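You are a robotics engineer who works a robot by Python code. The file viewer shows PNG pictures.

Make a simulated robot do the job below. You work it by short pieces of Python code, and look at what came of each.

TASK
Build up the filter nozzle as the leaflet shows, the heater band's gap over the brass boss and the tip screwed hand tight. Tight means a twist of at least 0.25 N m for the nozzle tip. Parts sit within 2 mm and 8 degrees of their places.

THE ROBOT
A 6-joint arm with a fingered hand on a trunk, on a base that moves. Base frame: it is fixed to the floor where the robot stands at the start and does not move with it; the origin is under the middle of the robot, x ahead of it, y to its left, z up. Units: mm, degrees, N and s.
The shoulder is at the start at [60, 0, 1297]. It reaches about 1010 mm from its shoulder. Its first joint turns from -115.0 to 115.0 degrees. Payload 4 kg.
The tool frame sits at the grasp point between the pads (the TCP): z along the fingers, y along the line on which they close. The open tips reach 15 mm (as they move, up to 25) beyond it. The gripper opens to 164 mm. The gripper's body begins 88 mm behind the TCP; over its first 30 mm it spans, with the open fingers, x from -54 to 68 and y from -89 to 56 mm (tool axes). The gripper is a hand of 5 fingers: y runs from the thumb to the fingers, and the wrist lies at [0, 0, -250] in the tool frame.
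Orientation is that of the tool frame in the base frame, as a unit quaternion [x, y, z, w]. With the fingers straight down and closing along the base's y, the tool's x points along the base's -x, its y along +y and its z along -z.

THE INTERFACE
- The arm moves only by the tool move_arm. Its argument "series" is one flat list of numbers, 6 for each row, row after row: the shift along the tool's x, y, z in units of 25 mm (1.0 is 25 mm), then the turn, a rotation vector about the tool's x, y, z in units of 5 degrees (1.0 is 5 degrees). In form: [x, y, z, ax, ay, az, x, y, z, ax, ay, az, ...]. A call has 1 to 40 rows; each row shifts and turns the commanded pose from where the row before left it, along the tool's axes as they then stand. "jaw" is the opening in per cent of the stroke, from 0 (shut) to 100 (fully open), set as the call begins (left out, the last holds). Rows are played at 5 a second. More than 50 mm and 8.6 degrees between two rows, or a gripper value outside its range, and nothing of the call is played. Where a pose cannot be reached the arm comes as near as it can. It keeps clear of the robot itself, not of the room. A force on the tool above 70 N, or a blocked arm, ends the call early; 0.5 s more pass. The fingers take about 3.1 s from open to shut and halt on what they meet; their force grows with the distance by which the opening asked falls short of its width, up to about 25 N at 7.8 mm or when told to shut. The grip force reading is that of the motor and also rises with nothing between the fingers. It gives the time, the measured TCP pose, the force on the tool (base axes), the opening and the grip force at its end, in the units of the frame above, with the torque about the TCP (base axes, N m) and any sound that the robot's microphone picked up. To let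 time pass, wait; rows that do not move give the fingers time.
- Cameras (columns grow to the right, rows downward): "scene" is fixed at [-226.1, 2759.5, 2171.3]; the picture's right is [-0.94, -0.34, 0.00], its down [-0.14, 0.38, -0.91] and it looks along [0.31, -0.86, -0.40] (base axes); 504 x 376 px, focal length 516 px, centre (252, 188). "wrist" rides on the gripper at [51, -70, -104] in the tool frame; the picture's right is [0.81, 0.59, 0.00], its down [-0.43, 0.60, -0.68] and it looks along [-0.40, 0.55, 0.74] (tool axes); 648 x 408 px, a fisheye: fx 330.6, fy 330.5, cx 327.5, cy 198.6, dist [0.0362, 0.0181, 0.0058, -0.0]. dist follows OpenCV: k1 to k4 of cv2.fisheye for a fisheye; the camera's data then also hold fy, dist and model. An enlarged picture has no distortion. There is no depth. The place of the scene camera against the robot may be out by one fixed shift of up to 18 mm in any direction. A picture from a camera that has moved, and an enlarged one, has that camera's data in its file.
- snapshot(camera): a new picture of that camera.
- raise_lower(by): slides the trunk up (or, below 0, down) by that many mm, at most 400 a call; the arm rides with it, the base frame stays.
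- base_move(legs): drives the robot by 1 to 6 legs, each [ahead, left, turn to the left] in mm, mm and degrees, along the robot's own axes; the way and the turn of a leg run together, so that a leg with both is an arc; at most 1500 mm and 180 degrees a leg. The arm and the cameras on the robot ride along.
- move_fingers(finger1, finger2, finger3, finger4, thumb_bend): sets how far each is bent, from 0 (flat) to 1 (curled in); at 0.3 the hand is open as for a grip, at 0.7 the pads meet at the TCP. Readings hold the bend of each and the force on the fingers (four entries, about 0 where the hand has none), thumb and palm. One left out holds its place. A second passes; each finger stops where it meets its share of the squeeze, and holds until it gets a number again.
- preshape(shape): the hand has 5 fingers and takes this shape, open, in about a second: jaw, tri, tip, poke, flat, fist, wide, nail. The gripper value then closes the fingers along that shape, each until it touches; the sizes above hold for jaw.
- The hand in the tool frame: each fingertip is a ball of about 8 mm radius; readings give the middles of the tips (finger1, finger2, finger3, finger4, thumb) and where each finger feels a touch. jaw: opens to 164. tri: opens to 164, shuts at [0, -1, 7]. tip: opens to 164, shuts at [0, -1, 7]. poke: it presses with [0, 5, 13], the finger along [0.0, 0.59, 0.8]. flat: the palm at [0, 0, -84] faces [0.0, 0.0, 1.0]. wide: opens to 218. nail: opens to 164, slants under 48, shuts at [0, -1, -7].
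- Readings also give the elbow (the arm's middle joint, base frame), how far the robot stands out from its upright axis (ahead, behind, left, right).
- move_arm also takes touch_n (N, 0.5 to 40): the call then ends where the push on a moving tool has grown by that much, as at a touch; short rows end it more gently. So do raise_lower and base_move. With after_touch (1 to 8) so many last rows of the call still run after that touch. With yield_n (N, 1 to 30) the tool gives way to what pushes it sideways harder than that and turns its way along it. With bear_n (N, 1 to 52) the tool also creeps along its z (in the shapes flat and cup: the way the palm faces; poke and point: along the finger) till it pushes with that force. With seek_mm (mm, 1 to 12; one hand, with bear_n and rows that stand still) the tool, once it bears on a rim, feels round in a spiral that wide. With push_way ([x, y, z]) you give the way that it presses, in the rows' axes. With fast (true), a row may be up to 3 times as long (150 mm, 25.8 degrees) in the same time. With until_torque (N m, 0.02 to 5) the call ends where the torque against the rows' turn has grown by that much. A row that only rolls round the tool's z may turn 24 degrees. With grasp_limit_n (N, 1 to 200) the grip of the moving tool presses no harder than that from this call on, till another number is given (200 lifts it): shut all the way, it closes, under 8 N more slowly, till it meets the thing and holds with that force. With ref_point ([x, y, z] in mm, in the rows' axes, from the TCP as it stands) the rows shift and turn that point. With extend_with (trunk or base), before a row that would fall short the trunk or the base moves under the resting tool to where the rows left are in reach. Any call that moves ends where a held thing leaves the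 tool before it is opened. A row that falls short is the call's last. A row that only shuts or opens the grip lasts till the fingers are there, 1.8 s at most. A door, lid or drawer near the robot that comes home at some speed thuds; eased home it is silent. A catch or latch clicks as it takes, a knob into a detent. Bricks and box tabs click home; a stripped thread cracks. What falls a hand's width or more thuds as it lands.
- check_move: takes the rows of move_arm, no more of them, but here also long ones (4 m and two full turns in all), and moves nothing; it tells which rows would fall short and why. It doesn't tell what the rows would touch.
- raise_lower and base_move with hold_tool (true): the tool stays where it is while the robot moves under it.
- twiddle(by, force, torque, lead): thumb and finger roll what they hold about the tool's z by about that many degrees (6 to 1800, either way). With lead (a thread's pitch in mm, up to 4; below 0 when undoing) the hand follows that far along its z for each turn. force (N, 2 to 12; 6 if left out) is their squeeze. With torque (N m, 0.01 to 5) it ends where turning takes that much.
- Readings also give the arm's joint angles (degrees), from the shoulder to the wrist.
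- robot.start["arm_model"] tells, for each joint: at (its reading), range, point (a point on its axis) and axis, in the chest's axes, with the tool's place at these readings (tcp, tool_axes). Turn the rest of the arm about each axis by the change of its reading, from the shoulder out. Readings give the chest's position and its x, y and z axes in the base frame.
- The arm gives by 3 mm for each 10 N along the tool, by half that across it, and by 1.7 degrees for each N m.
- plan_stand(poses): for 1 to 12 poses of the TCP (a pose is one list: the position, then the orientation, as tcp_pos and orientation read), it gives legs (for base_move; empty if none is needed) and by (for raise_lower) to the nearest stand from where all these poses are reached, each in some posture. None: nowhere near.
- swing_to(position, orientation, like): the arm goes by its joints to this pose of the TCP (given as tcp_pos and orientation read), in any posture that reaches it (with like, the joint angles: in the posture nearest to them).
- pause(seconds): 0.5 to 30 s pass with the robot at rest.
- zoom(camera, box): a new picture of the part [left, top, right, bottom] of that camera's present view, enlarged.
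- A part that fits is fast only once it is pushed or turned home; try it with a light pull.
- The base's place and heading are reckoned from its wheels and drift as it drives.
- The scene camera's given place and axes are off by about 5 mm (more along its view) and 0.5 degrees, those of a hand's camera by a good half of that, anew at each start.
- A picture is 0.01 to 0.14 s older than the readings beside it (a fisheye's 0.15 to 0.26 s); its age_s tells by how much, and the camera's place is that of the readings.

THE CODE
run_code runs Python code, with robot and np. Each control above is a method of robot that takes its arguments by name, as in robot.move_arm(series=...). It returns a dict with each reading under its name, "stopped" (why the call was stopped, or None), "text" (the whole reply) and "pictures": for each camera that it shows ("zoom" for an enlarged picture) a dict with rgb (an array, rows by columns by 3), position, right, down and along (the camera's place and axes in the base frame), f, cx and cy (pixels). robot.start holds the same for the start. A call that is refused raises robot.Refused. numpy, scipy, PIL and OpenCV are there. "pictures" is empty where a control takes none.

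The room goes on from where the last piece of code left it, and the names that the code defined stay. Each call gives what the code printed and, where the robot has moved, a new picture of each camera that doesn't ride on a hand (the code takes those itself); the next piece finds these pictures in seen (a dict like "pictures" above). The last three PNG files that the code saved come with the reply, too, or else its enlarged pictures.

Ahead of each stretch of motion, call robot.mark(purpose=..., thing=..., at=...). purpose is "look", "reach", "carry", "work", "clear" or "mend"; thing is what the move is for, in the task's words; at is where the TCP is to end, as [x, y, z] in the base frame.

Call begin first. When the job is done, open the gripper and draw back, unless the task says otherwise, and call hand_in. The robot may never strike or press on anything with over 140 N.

Request:
begin()

```text
The code runs in /workdir/runs/start0.
time_s: 0.0
tcp_pos: [387.1, -217.1, 1188.7]
orientation: [-0.001, 1.0, 0.0, 0.0]
ft_force: [-0.3, -0.2, 0.3]
ft_torque: [-0.02, 0.0, 0.0]
finger_gap: 163.8
gripper_force: 0.0
shape: jaw
bend: [0.3, 0.3, 0.3, 0.3, 0.3]
finger forces: [0.0, 0.0, 0.1, 0.0, 0.1, 0.0]
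fingertips: [[84.9, -27.9, 6.9], [53.3, 73.3, 6.9], [-53.1, 73.0, 7.3], [-85.0, -28.1, 7.0], [0.2, -90.5, 6.3]]
joint angles: [33.6, 0.8, 0.0, 125.8, 0.0, 53.4, -123.5]
elbow: [96.9, -24.1, 1650.5]
trunk travel left (down, up): [-825.0, 165.0]
robot x, y, heading: [5.8, 1.3, 0.1]
stands out: [483.0, 308.0, 308.0, 315.0]
chest position: [2.2, 0.5, 1296.4]
chest axes: [[1.0, 0.0, -0.0006], [0.0, 1.0, -0.0003], [0.0006, 0.0003, 1.0]]
at 0 s; pictures: scene
```

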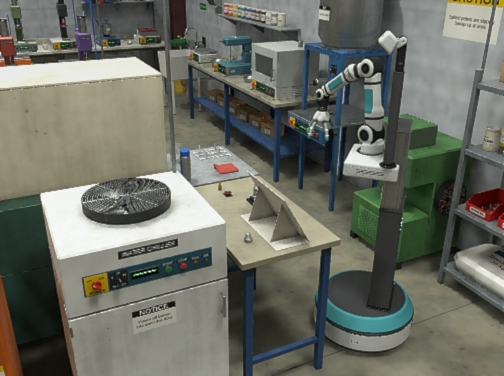

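```python
from PIL import Image
import json
print({k:v for k,v in robot.start.items() if k not in('pictures','text')})
def save(p,name,scale=1):
    im=Image.fromarray(p['rgb'])
    if scale!=1: im=im.resize((int(im.width*scale),int(im.height*scale)),Image.LANCZOS)
    im.save(name)
def meta(p): return {k:v for k,v in p.items() if k!='rgb'}
z=robot.zoom(camera='scene',box=[170,130,350,270]); print(z['text']); pz=z['pictures']['zoom']; print(meta(pz)); save(pz,'z1.png',2)
w=robot.snapshot(camera='wrist'); print(w['text']); pw=w['pictures']['wrist']; print(meta(pw)); save(pw,'w1.png',2)
print(meta(robot.start['pictures']['scene']))
```

```text
{'stopped': None, 'time_s': 0.0, 'tcp_pos': [387.1, -217.1, 1188.7], 'orientation': [-0.001, 1.0, 0.0, 0.0], 'ft_force': [-0.3, -0.2, 0.3], 'ft_torque': [-0.02, 0.0, 0.0], 'finger_gap': 163.8, 'gripper_force': 0.0, 'shape': 'jaw', 'bend': [0.3, 0.3, 0.3, 0.3, 0.3], 'finger forces': [0.0, 0.0, 0.1, 0.0, 0.1, 0.0], 'fingertips': [[84.9, -27.9, 6.9], [53.3, 73.3, 6.9], [-53.1, 73.0, 7.3], [-85.0, -28.1, 7.0], [0.2, -90.5, 6.3]], 'joint angles': [33.6, 0.8, 0.0, 125.8, 0.0, 53.4, -123.5], 'elbow': [96.9, -24.1, 1650.5], 'trunk travel left (down, up)': [-825.0, 165.0], 'robot x, y, heading': [5.8, 1.3, 0.1], 'stands out': [483.0, 308.0, 308.0, 315.0], 'chest position': [2.2, 0.5, 1296.4], 'chest axes': [[1.0, 0.0, -0.0006], [0.0, 1.0, -0.0003], [0.0006, 0.0003, 1.0]], 'arm_model': {'at': [33.56, 0.75, 0.0, 125.85, -0.03, 53.4, -123.53], 'range': [[-112.0, 112.0], [-18.0, 155.0], [0.0, 0.0], [2.0, 147.0], [-164.0, 164.0], [-81.0, 81.0], [-172.0, 172.0]], 'point': [[59.3, -0.3, -99.6], [59.2, -0.3, 0.4], [60.3, -1.1, 106.2], [95.4, -24.5, 352.6], [201.3, -94.8, 306.8], [385.3, -216.7, 143.0], [385.3, -216.7, 73.0]], 'axis': [[0.0006, 0.0003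, -1.0], [0.5528, 0.8333, 0.0005], [0.0, 0.0, 0.0], [0.5528, 0.8333, 0.0005], [0.6694, -0.4436, -0.5959], [0.5526, 0.8335, 0.0002], [0.0004, -0.0001, -1.0]], 'slides': [False, False, False, False, False, False, False], 'tcp': [385.4, -216.7, -107.0], 'tool_axes': [[-1.0, 0.0002, -0.0004], [0.0002, 1.0, -0.0001], [0.0004, -0.0001, -1.0]]}}
2.69 times; it has an f, cx and cy of its own
{'position': array([-226.1, 2759.5, 2171.3]), 'right': array([-0.9406, -0.3395,  0.    ]), 'down': array([-0.1373,  0.3803, -0.9146]), 'along': array([ 0.3105, -0.8603, -0.4043]), 'f': 1387.2, 'cx': 230.5, 'cy': 155.8, 'age_s': 0.033}
taken
{'position': array([ 337.1, -286. , 1292.5]), 'right': array([-0.8084,  0.5887,  0.0017]), 'down': array([0.434 , 0.5939, 0.6774]), 'along': array([ 0.3978,  0.5484, -0.7355]), 'f': 330.6, 'cx': 327.5, 'cy': 198.6, 'fy': 330.5, 'dist': array([ 0.0362,  0.0181,  0.0058, -0.    ]), 'model': 'fisheye', 'age_s': 0.181}
{'position': array([-226.1, 2759.5, 2171.3]), 'right': array([-0.9406, -0.3395,  0.    ]), 'down': array([-0.1373,  0.3803, -0.9146]), 'along': array([ 0.3105, -0.8603, -0.4043]), 'f': 516.5, 'cx': 252.0, 'cy': 188.0, 'age_s': 0.033}
at 0 s; pictures: z1.png, w1.png
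```

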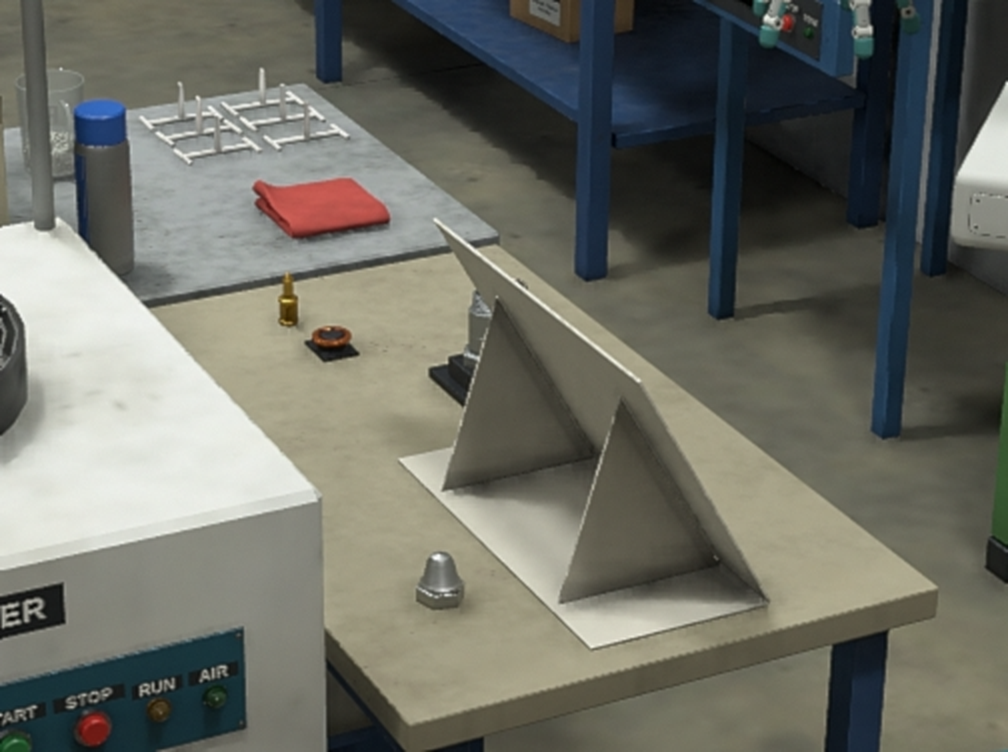

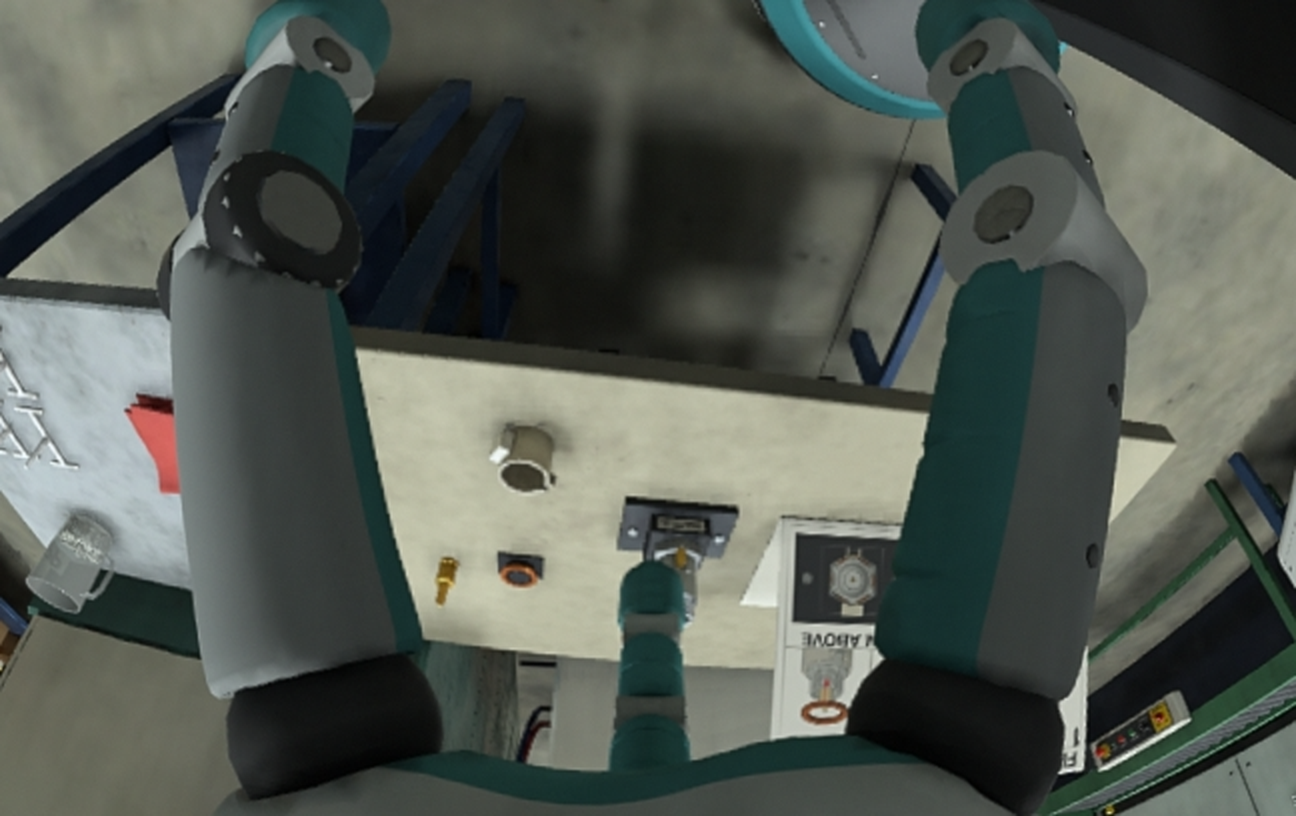

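```python
def zoom(cam,box,name,scale=2,rot=False):
    z=robot.zoom(camera=cam,box=box); p=z['pictures']['zoom']
    im=Image.fromarray(p['rgb'])
    im=im.resize((int(im.width*scale),int(im.height*scale)),Image.LANCZOS)
    if rot: im=im.rotate(180)
    im.save(name); return p
a1=zoom('wrist',[370,240,560,400],'a.png',2,True)
a2=zoom('wrist',[200,200,380,330],'b.png',2,True)
a3=zoom('scene',[210,165,294,228],'c.png',2)
print(meta(a1),meta(a2),meta(a3))
```

```text
{'position': array([ 337.1, -286. , 1292.5]), 'right': array([-0.8084,  0.5887,  0.0017]), 'down': array([0.434 , 0.5939, 0.6774]), 'along': array([ 0.3978,  0.5484, -0.7355]), 'f': 802.6, 'cx': -104.2, 'cy': -52.7, 'age_s': 0.181} {'position': array([ 337.1, -286. , 1292.5]), 'right': array([-0.8084,  0.5887,  0.0017]), 'down': array([0.434 , 0.5939, 0.6774]), 'along': array([ 0.3978,  0.5484, -0.7355]), 'f': 1094.6, 'cx': 464.0, 'cy': 82.3, 'age_s': 0.181} {'position': array([-226.1, 2759.5, 2171.3]), 'right': array([-0.9406, -0.3395,  0.    ]), 'down': array([-0.1373,  0.3803, -0.9146]), 'along': array([ 0.3105, -0.8603, -0.4043]), 'f': 3082.8, 'cx': 252.0, 'cy': 137.3, 'age_s': 0.033}
at 0 s; pictures: a.png, b.png, c.png
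```

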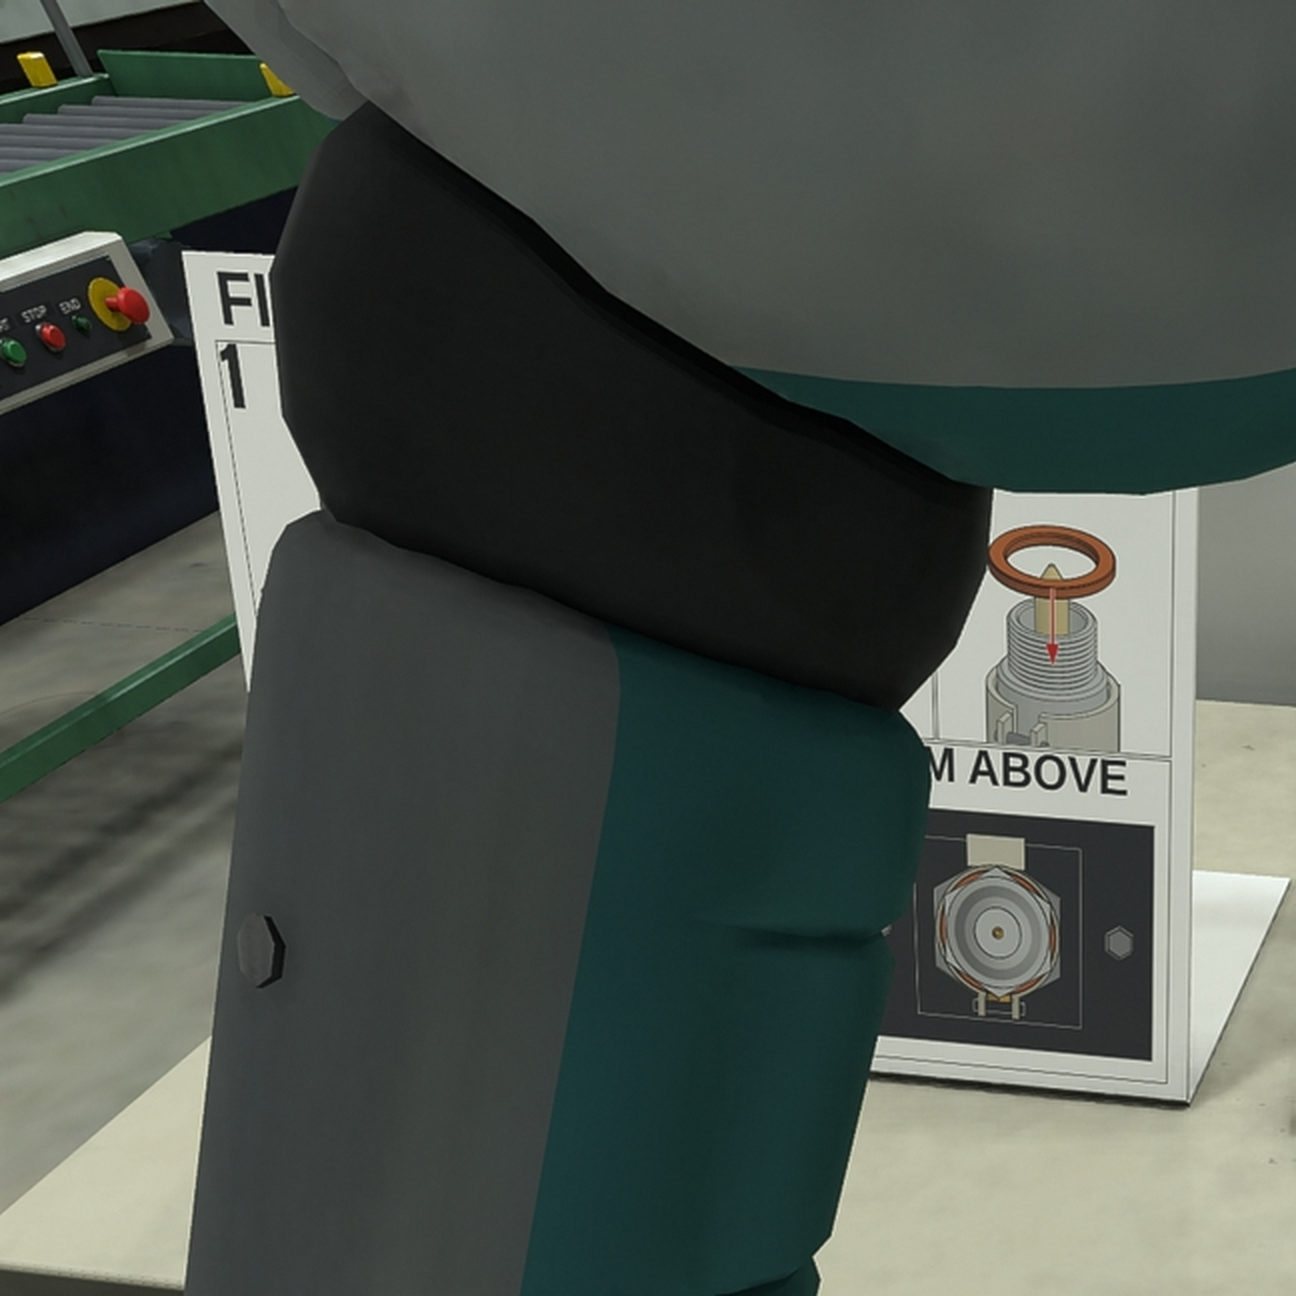

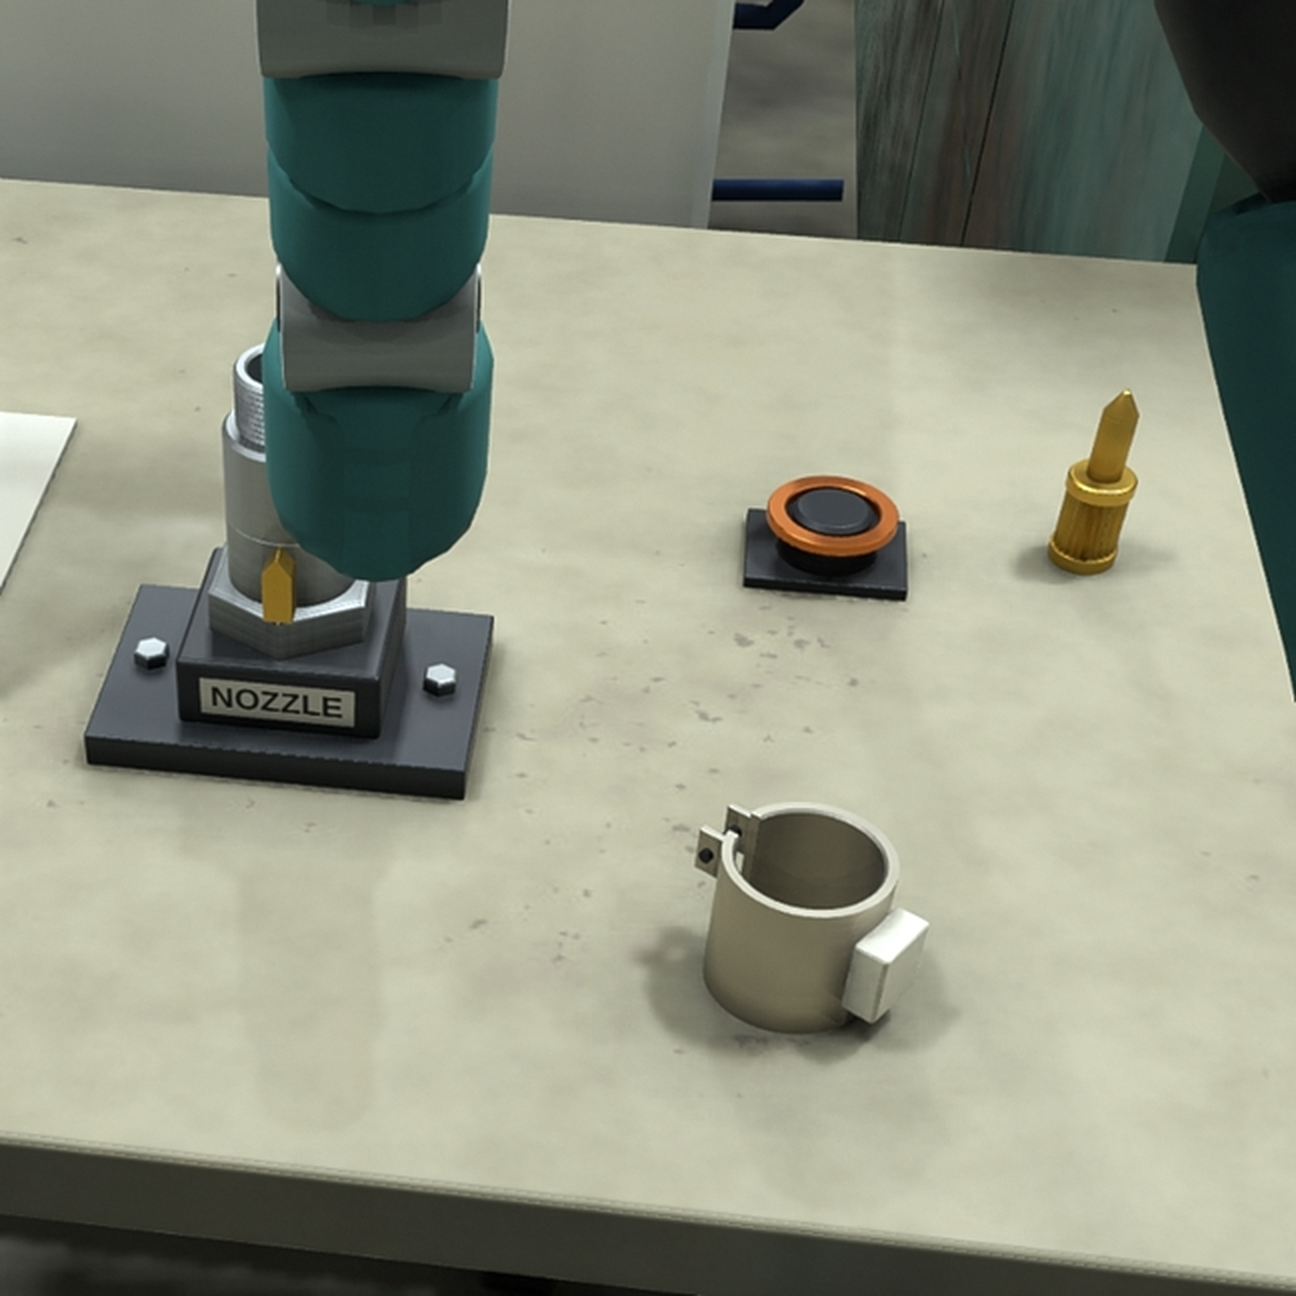

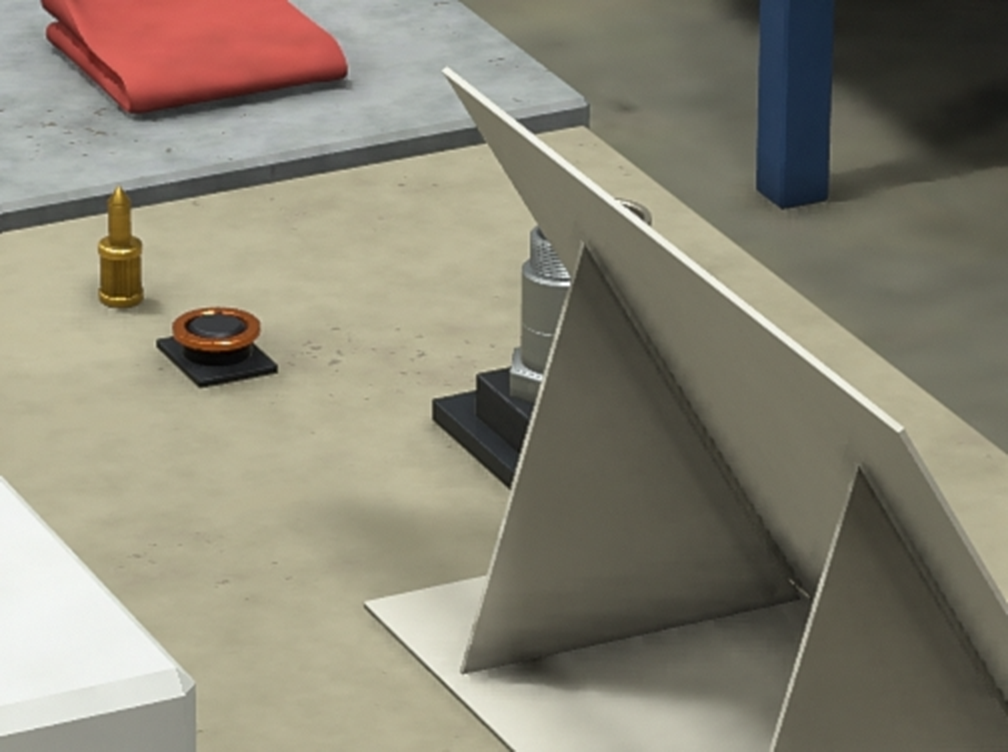

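```python
from scipy.spatial.transform import Rotation as Rot
import cv2
def ray(p,u,v):
    if p.get('model')=='fisheye':
        x=(u-p['cx'])/p['f']; y=(v-p['cy'])/p['fy']; td=np.hypot(x,y); k=p['dist']; t=td
        for _ in range(20):
            t=td/(1+k[0]*t**2+k[1]*t**4+k[2]*t**6+k[3]*t**8)
        d=np.array([x/td*np.sin(t),y/td*np.sin(t),np.cos(t)])
    else:
        d=np.array([(u-p['cx'])/p['f'],(v-p['cy'])/p['f'],1.])
    w=d[0]*np.array(p['right'])+d[1]*np.array(p['down'])+d[2]*np.array(p['along'])
    return np.array(p['position'],float),w/np.linalg.norm(w)
def proj(p,X):
    X=np.atleast_2d(np.array(X,float))-np.array(p['position'])
    c=np.stack([X@np.array(p['right']),X@np.array(p['down']),X@np.array(p['along'])],1)
    if p.get('model')=='fisheye':
        r=np.hypot(c[:,0],c[:,1]); t=np.arctan2(r,c[:,2]); k=p['dist']
        td=t*(1+k[0]*t**2+k[1]*t**4+k[2]*t**6+k[3]*t**8)
        return np.stack([p['cx']+p['f']*td*c[:,0]/r,p['cy']+p['fy']*td*c[:,1]/r],1)
    return np.stack([p['cx']+p['f']*c[:,0]/c[:,2],p['cy']+p['f']*c[:,1]/c[:,2]],1)
def tri(rays):
    A=np.zeros((3,3));b=np.zeros(3)
    for o,d in rays:
        M=np.eye(3)-np.outer(d,d);A+=M;b+=M@o
    X=np.linalg.solve(A,b)
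    return X,[round(float(np.linalg.norm((np.eye(3)-np.outer(d,d))@(X-o))),1) for o,d in rays]
def onz(r,z):
    o,d=r; return o+d*(z-o[2])/d[2]
def R2(p,u,v,s=2): # ray for pixel of rotated, scaled picture
    H,W=p['rgb'].shape[:2]; return ray(p,W-u/s,H-v/s)
def N2(p,u,v,s=2): return ray(p,u/s,v/s)
np.set_printoptions(precision=1,suppress=True)
print('filter tip',tri([R2(a2,1127,391),N2(a3,119,187)]))
print('ring post top',tri([R2(a2,833,510),N2(a3,216,325)]))
print('ring plate corner',tri([R2(a2,746,510),N2(a3,200,380)]))
print('holder corner',tri([R2(a2,493,617),N2(a3,433,400)]))
print('leaflet foot corner',tri([R2(a2,76,419),N2(a3,365,603)]))
```

```text
filter tip (array([936. , 105.5, 934.3]), [8.5, 8.5])
ring post top (array([861.7, 157. , 891.1]), [8.2, 8.2])
ring plate corner (array([856.1, 191.4, 876.4]), [8.5, 8.5])
holder corner (array([735.2, 184.1, 882.9]), [7.4, 7.4])
leaflet foot corner (array([694.6, 384.8, 875.1]), [6.1, 6.1])
at 0 s; pictures: none, as the robot has not moved
```

```python
ZT=870
for n,(u,v) in dict(edge1=(0,1137),edge2=(1296,1282),back1=(0,180),back2=(1196,265),band=(790,975),filt=(1082,552),ringpl=(826,562),h1=(87,763),h2=(463,798),foot=(76,419)).items():
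    print(n,onz(R2(a2,u,v),ZT))
print('leaflet bottom right',onz(R2(a1,1188,1104),ZT), onz(R2(a1,1290,879),ZT))
for n,(u,v) in dict(tip=(440,595),c1=(938,588),c2=(410,727),c3=(497,246),l1=(768,601),l2=(592,647),l3=(399,460),filt=(289,322)).items():
    print(n,onz(N2(pz,u,v),ZT))
print('leaflet top left',tri([R2(a1,183,251),N2(pz,641,380)]))
t1=zoom('scene',[205,205,289,268],'c.png',2)
t2=zoom('scene',[232,225,262,250],'d.png',2)
```

```text
edge1 [486.6  84.3 870. ]
edge2 [ 720.6 -146.8  870. ]
back1 [768.9 581.8 870. ]
back2 [1127.2  220.2  870. ]
band [696.4   7.4 870. ]
filt [926.2 103.7 870. ]
ringpl [850.3 151.6 870. ]
h1 [586.7 206.3 870. ]
h2 [670.5 123.7 870. ]
foot [691.  387.1 870. ]
leaflet bottom right [558.1 250.7 870. ] [690.9 387.2 870. ]
tip [567.6 618.5 870. ]
c1 [128.8 446.  870. ]
c2 [512.6 843.  870. ]
c3 [ 799.3 -211.5  870. ]
l1 [274.1 524.6 870. ]
l2 [404.5 660.8 870. ]
l3 [704.7 369.6 870. ]
filt [949.4  85.5 870. ]
leaflet top left (array([ 367.5,  643.6, 1135.4]), [3.1, 3.1])
at 0 s; pictures: c.png, d.png
```

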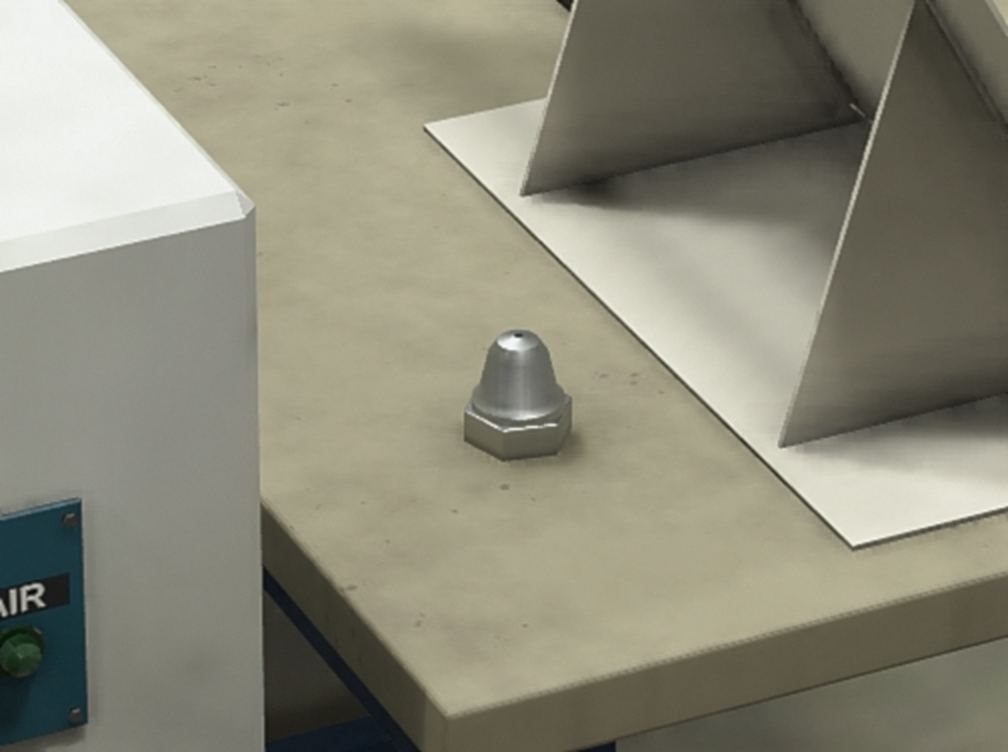

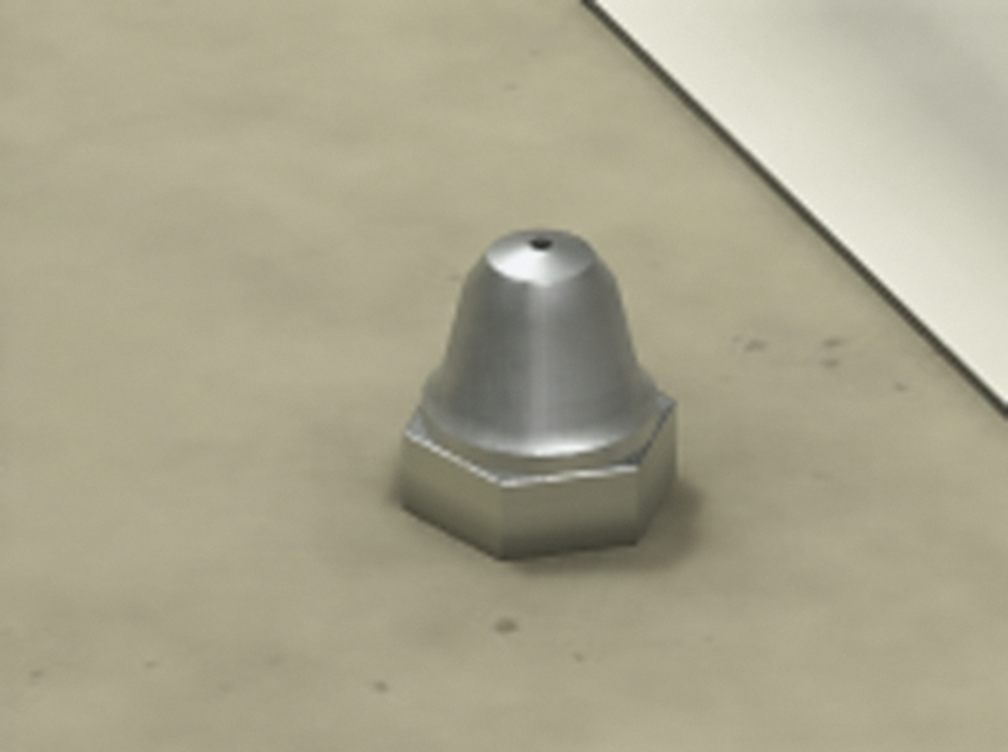

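```python
robot.mark(purpose='reach',thing='heater band',at=[696,7,910])
r=robot.preshape(shape='tip'); print(r['text'])
w=robot.snapshot(camera='wrist'); pw=w['pictures']['wrist']
Image.fromarray(pw['rgb']).resize((1296,816),Image.LANCZOS).rotate(180).save('w1.png')
a4=zoom('wrist',[370,240,560,400],'a.png',2,True)
```

```text
time_s: 0.9
tcp_pos: [386.9, -217.2, 1189.2]
orientation: [-0.001, 1.0, -0.001, -0.001]
ft_force: [-0.1, -0.2, 0.2]
ft_torque: [-0.02, 0.03, -0.02]
finger_gap: 163.8
gripper_force: 0.1
shape: tip
bend: [0.0, 0.3, 0.3, 0.0, 0.22]
finger forces: [0.0, 0.1, 0.0, 0.1, 0.0, 0.1]
fingertips: [[111.8, -36.4, -10.4], [53.3, 73.3, 6.9], [-53.1, 73.0, 7.3], [-112.6, -36.2, -10.2], [0.2, -90.5, 6.3]]
joint angles: [33.6, 0.7, 0.0, 125.8, -0.1, 53.5, -123.5]
elbow: [96.9, -24.1, 1650.5]
trunk travel left (down, up): [-825.0, 165.0]
robot x, y, heading: [5.8, 1.3, 0.1]
stands out: [512.0, 308.0, 308.0, 315.0]
chest position: [2.2, 0.5, 1296.4]
chest axes: [[1.0, 0.0, -0.0006], [0.0, 1.0, -0.0003], [0.0006, 0.0003, 1.0]]
at 1 s; pictures: scene, w1.png, a.png
```

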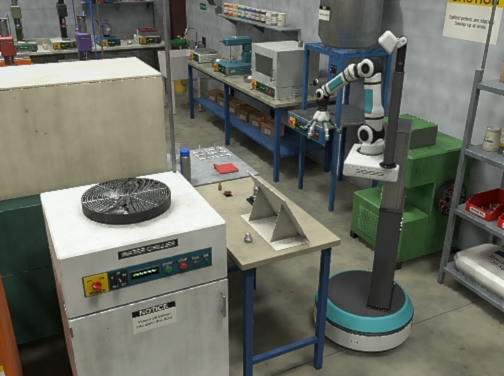

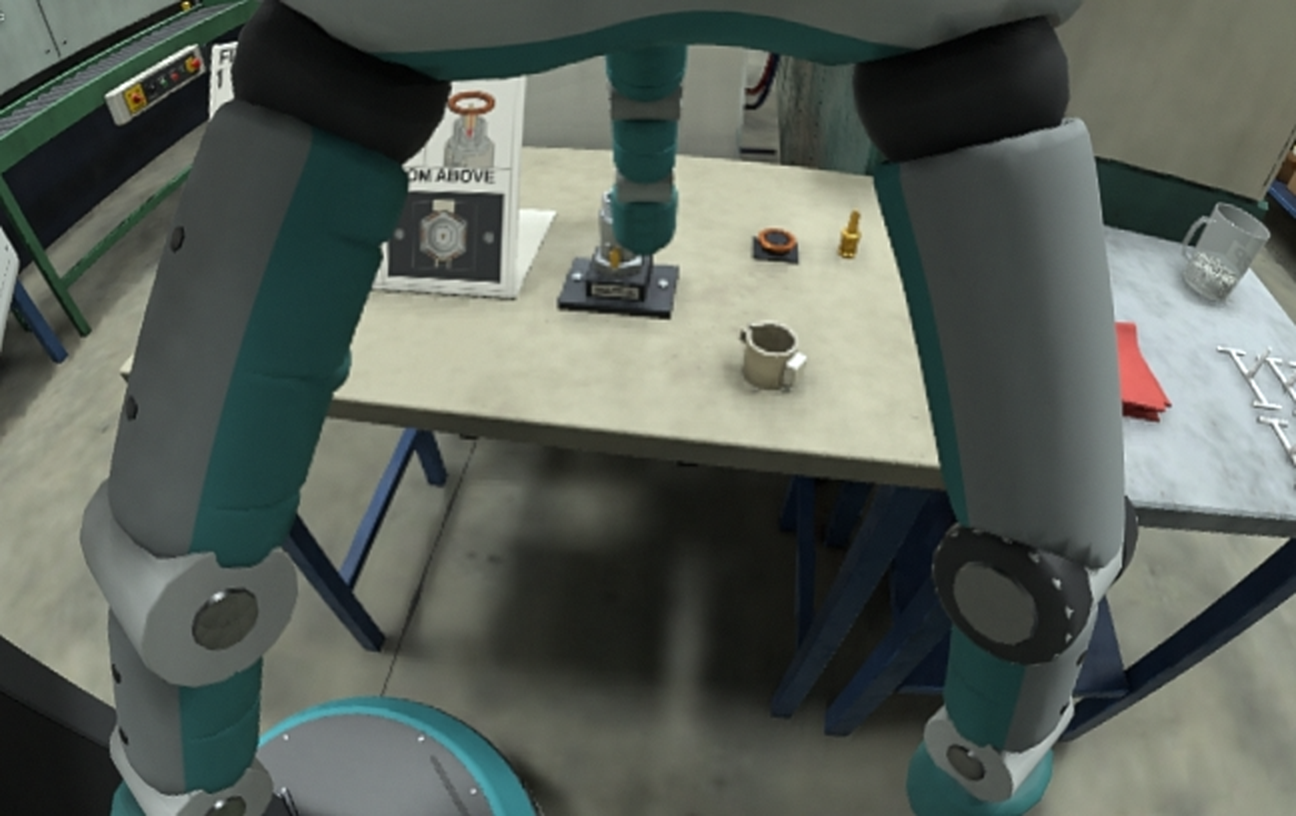

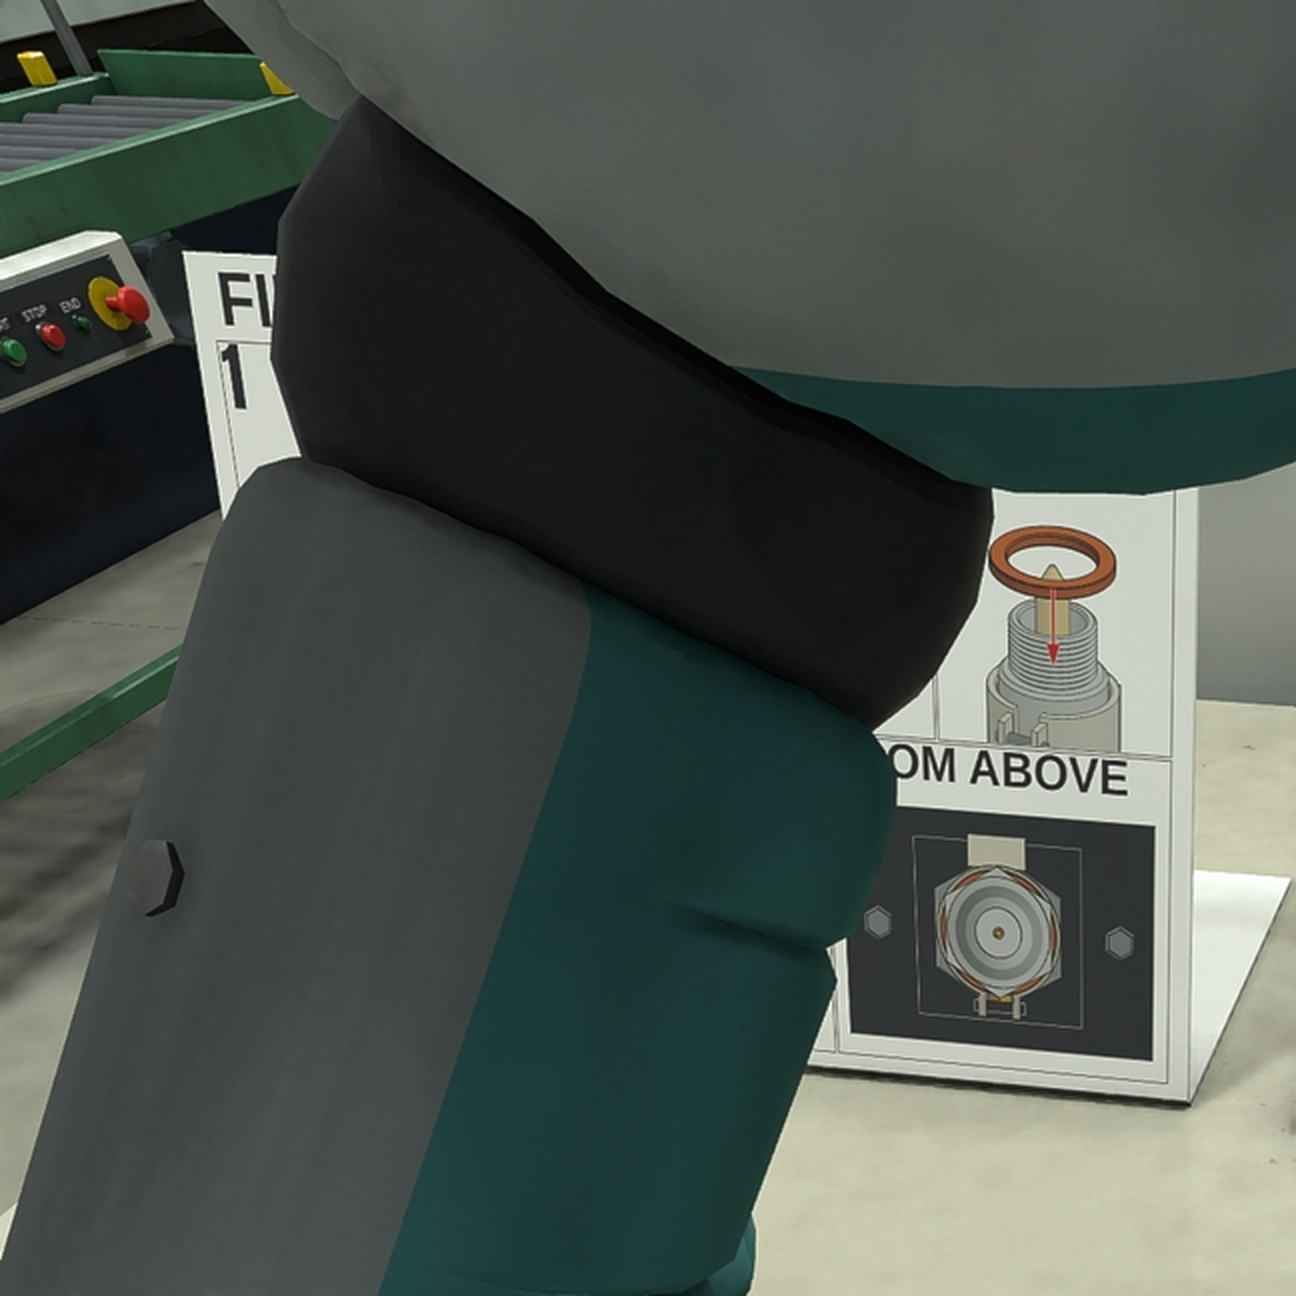

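```python
from PIL import ImageDraw
nh=np.array([0.703,0.711,0]); nh/=np.linalg.norm(nh); lh=np.array([-nh[1],nh[0],0])
def NL(X): X=np.array(X); return np.array([X@nh,X@lh,X[2]])
def XY(n,l,z): return n*nh+l*lh+np.array([0,0,z])
print('legs',NL(onz(R2(pw,378,648),0)),NL(onz(R2(pw,780,715),0)),NL(onz(R2(pw,436,485),0)))
LF=[XY(571,-220,870),XY(571,174,870),XY(716,190,1135),XY(716,-220,1135)]
im=Image.fromarray(pw['rgb']).resize((1296,816),Image.LANCZOS); d=ImageDraw.Draw(im)
for (bx,by,h),c in zip([(0,0,0),(140,0,22.5),(190,0,30),(280,0,45),(280,0,35)],['red','yellow','lime','cyan','magenta']):
    Rz=Rot.from_euler('z',h,degrees=True).as_matrix()
    pts=[Rz.T@(X-np.array([bx,by,0])) for X in LF]
    P=[pts[i]+(pts[(i+1)%4]-pts[i])*t for i in range(4) for t in np.linspace(0,1,10)]
    d.line([tuple(q*2) for q in proj(pw,P)],fill=c,width=2)
im.rotate(180).save('w1.png')
```

```text
legs [461.3 199.8  -0. ] [ 459.6 -651.1    0. ] [907.6 215.3   0. ]
at 1 s; pictures: w1.png
```

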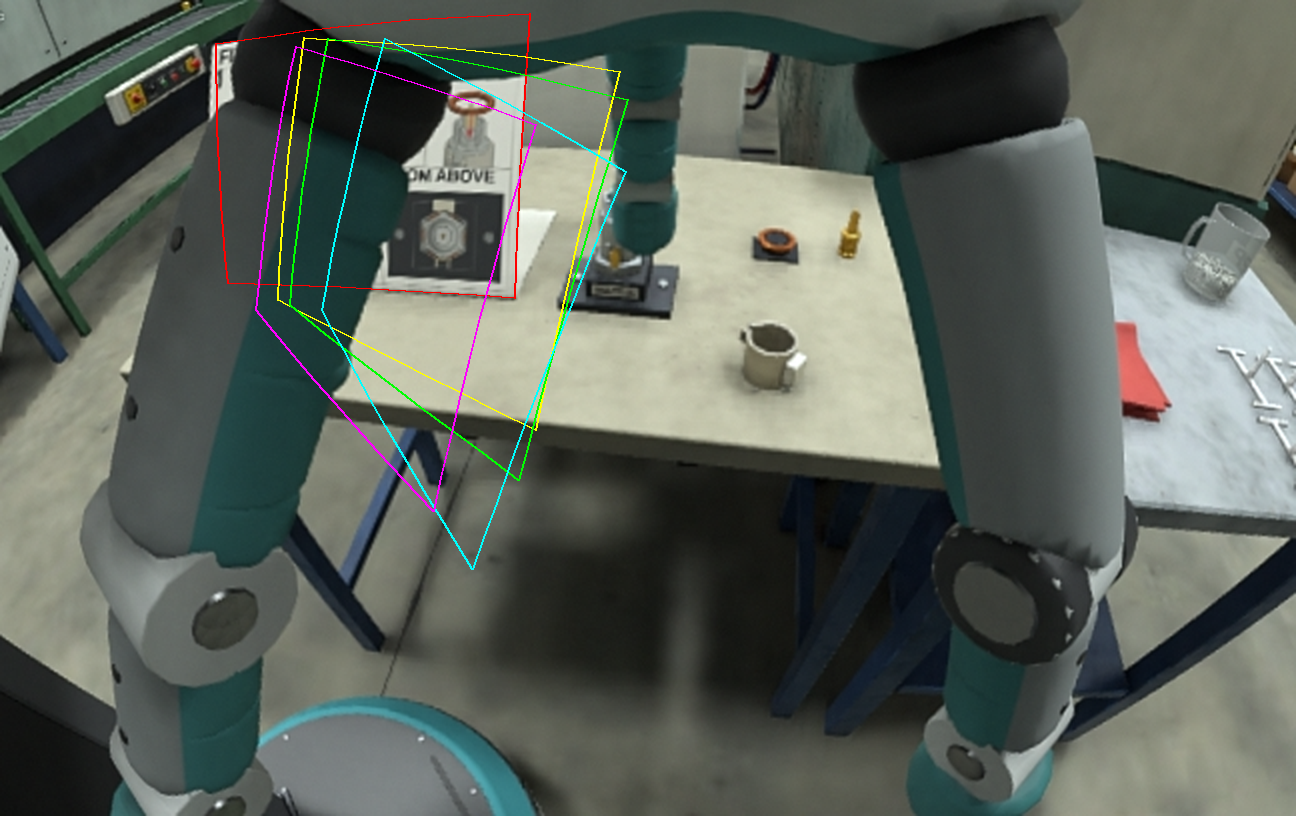

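```python
im=Image.fromarray(pw['rgb']).resize((1296,816),Image.LANCZOS); d=ImageDraw.Draw(im)
for (bx,by,h,dz),c in zip([(140,0,40,0),(140,0,40,100),(280,0,55,0),(280,0,55,100),(200,60,45,100)],['red','yellow','lime','cyan','magenta']):
    Rz=Rot.from_euler('z',h,degrees=True).as_matrix()
    pts=[Rz.T@(X-np.array([bx,by,dz])) for X in LF]
    P=[pts[i]+(pts[(i+1)%4]-pts[i])*t for i in range(4) for t in np.linspace(0,1,10)]
    d.line([tuple(q*2) for q in proj(pw,P)],fill=c,width=2)
im.rotate(180).save('w1.png')
def qdown(yaw): # yaw: CCW turn from the start orientation, base frame
    return (Rot.from_euler('z',yaw,degrees=True)*Rot.from_quat([0,1,0,0]))
poses=[[696,7,905]+list(qdown(-65).as_quat()),[660,195,1050]+list(qdown(45).as_quat()),[926,104,900]+list(qdown(0).as_quat()),[556,630,885]+list(qdown(-45).as_quat()),[556,630,1200]+list(qdown(-45).as_quat())]
print(robot.plan_stand(poses=[[float(x) for x in p] for p in poses])['text'])
```

```text
legs: [[300.0, 75.0, 0.0]]
by: 0.0
at 1 s; pictures: scene, w1.png
```

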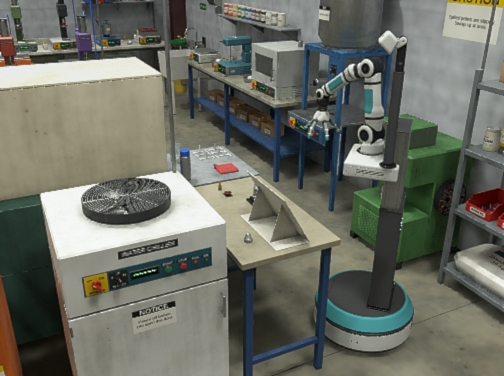

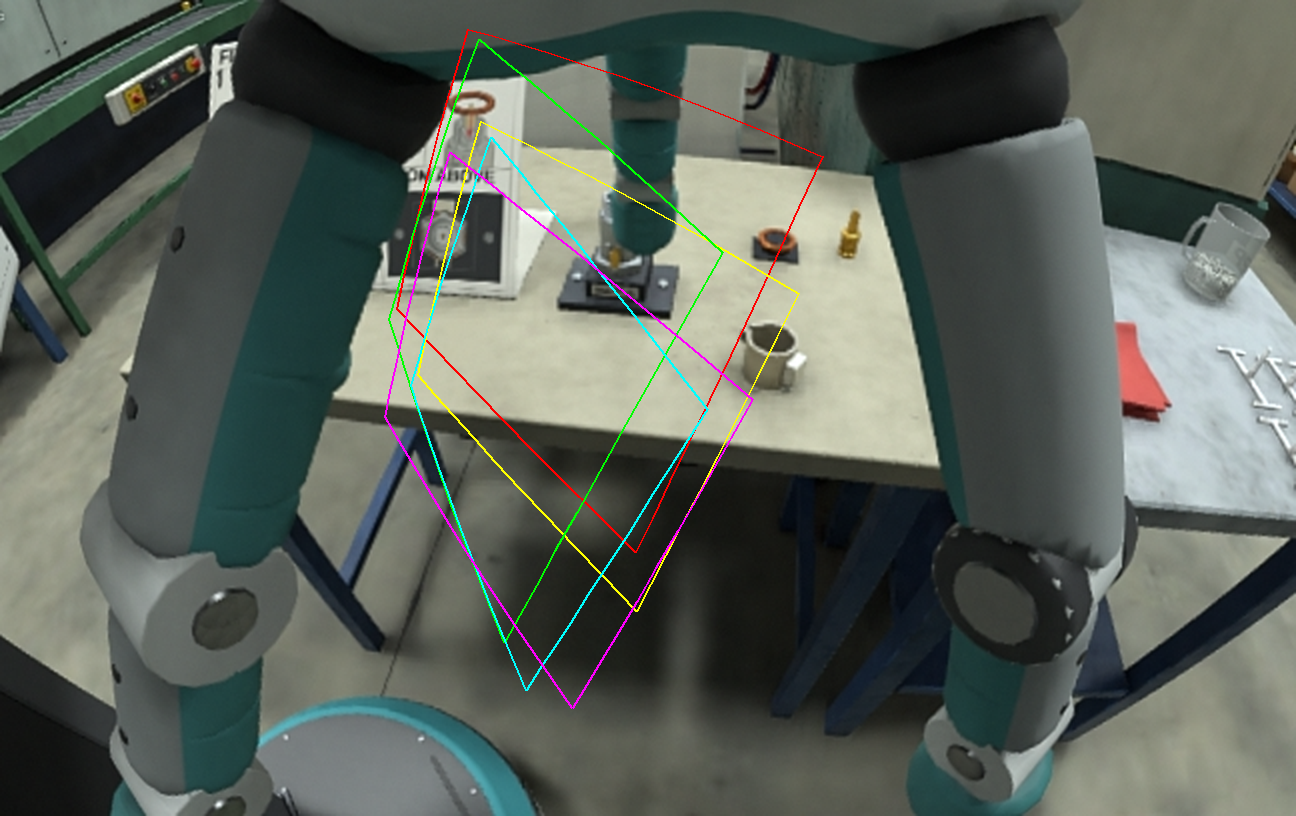

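```python
robot.mark(purpose='reach',thing='heater band',at=[720,163,1189])
r=robot.base_move(legs=[[134,-45,40]]); print(r['text'])
def snap(name='w1.png'):
    p=robot.snapshot(camera='wrist')['pictures']['wrist']
    Image.fromarray(p['rgb']).resize((1296,816),Image.LANCZOS).rotate(180).save(name); return p
pw2=snap()
print(proj(pw2,LF))
```

```text
time_s: 3.2
tcp_pos: [577.2, 78.9, 1189.0]
orientation: [-0.335, 0.942, -0.002, -0.001]
ft_force: [-1.4, 0.2, 0.9]
ft_torque: [0.01, 0.03, 0.0]
finger_gap: 163.9
gripper_force: 0.1
shape: tip
bend: [0.0, 0.3, 0.3, 0.0, 0.3]
finger forces: [0.0, 0.1, 0.0, 0.0, 0.0, 0.0]
fingertips: [[113.2, -36.0, -10.7], [53.3, 73.3, 6.9], [-53.1, 73.0, 7.3], [-113.2, -36.7, -11.2], [0.2, -90.5, 6.3]]
joint angles: [33.5, 0.7, 0.0, 125.9, -0.1, 53.4, -123.5]
elbow: [229.2, 46.1, 1648.1]
trunk travel left (down, up): [-825.0, 165.0]
robot x, y, heading: [143.7, 1.1, 39.2]
stands out: [512.0, 350.0, 321.0, 315.0]
chest position: [141.0, 2.9, 1296.5]
chest axes: [[0.7759, 0.6309, -0.0001], [-0.6309, 0.7759, -0.0003], [-0.0001, 0.0003, 1.0]]
[[334.3 134.4]
 [453.4 253.2]
 [419.  393.2]
 [243.7 332.1]]
at 3 s; pictures: scene, w1.png
```

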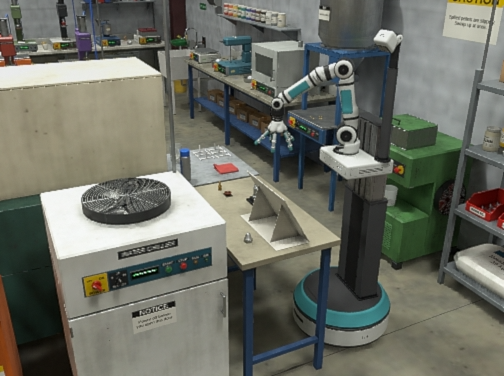

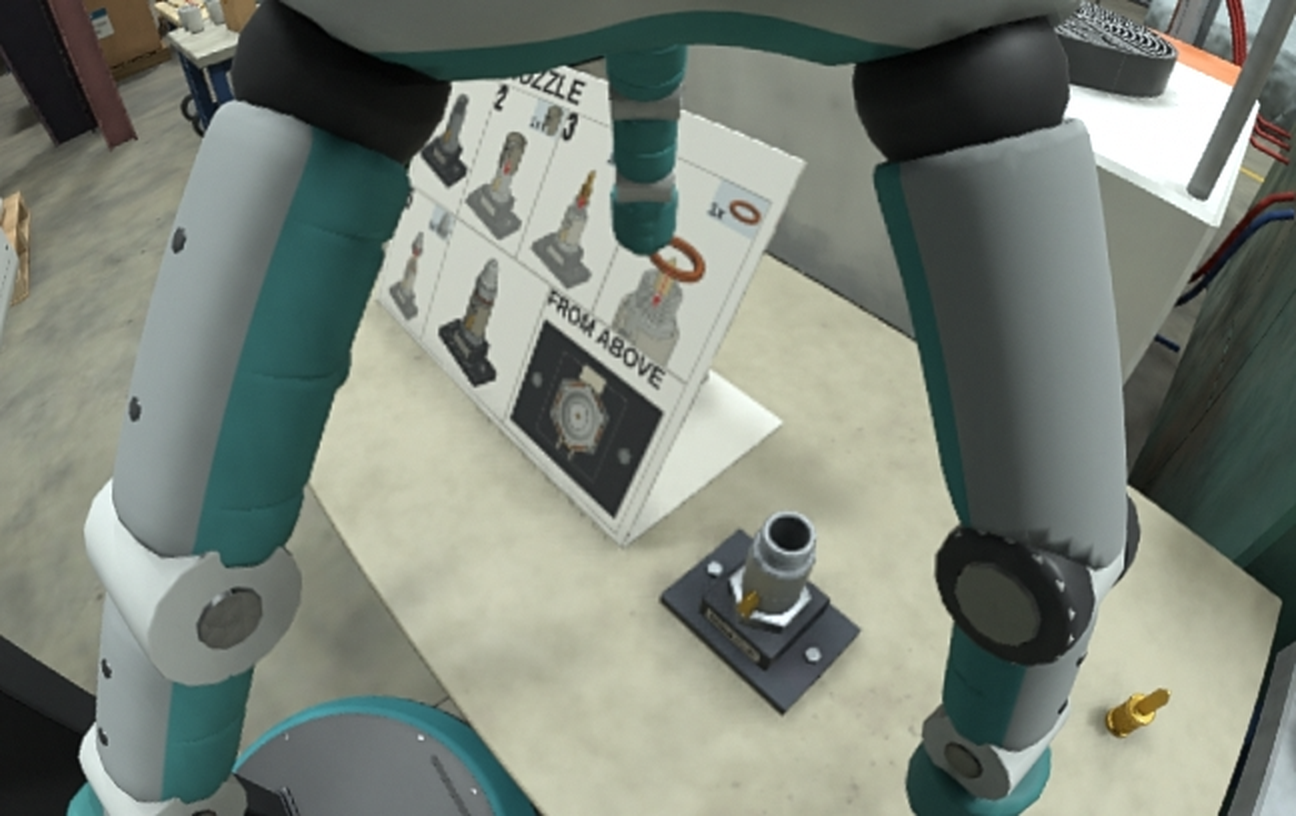

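```python
b1=zoom('wrist',[335,260,455,380],'a.png',2,True)
b2=zoom('wrist',[370,205,470,305],'b.png',2,True)
b3=zoom('wrist',[210,45,325,160],'c.png',2,True)
```

```text
at 3 s; pictures: a.png, b.png, c.png
```

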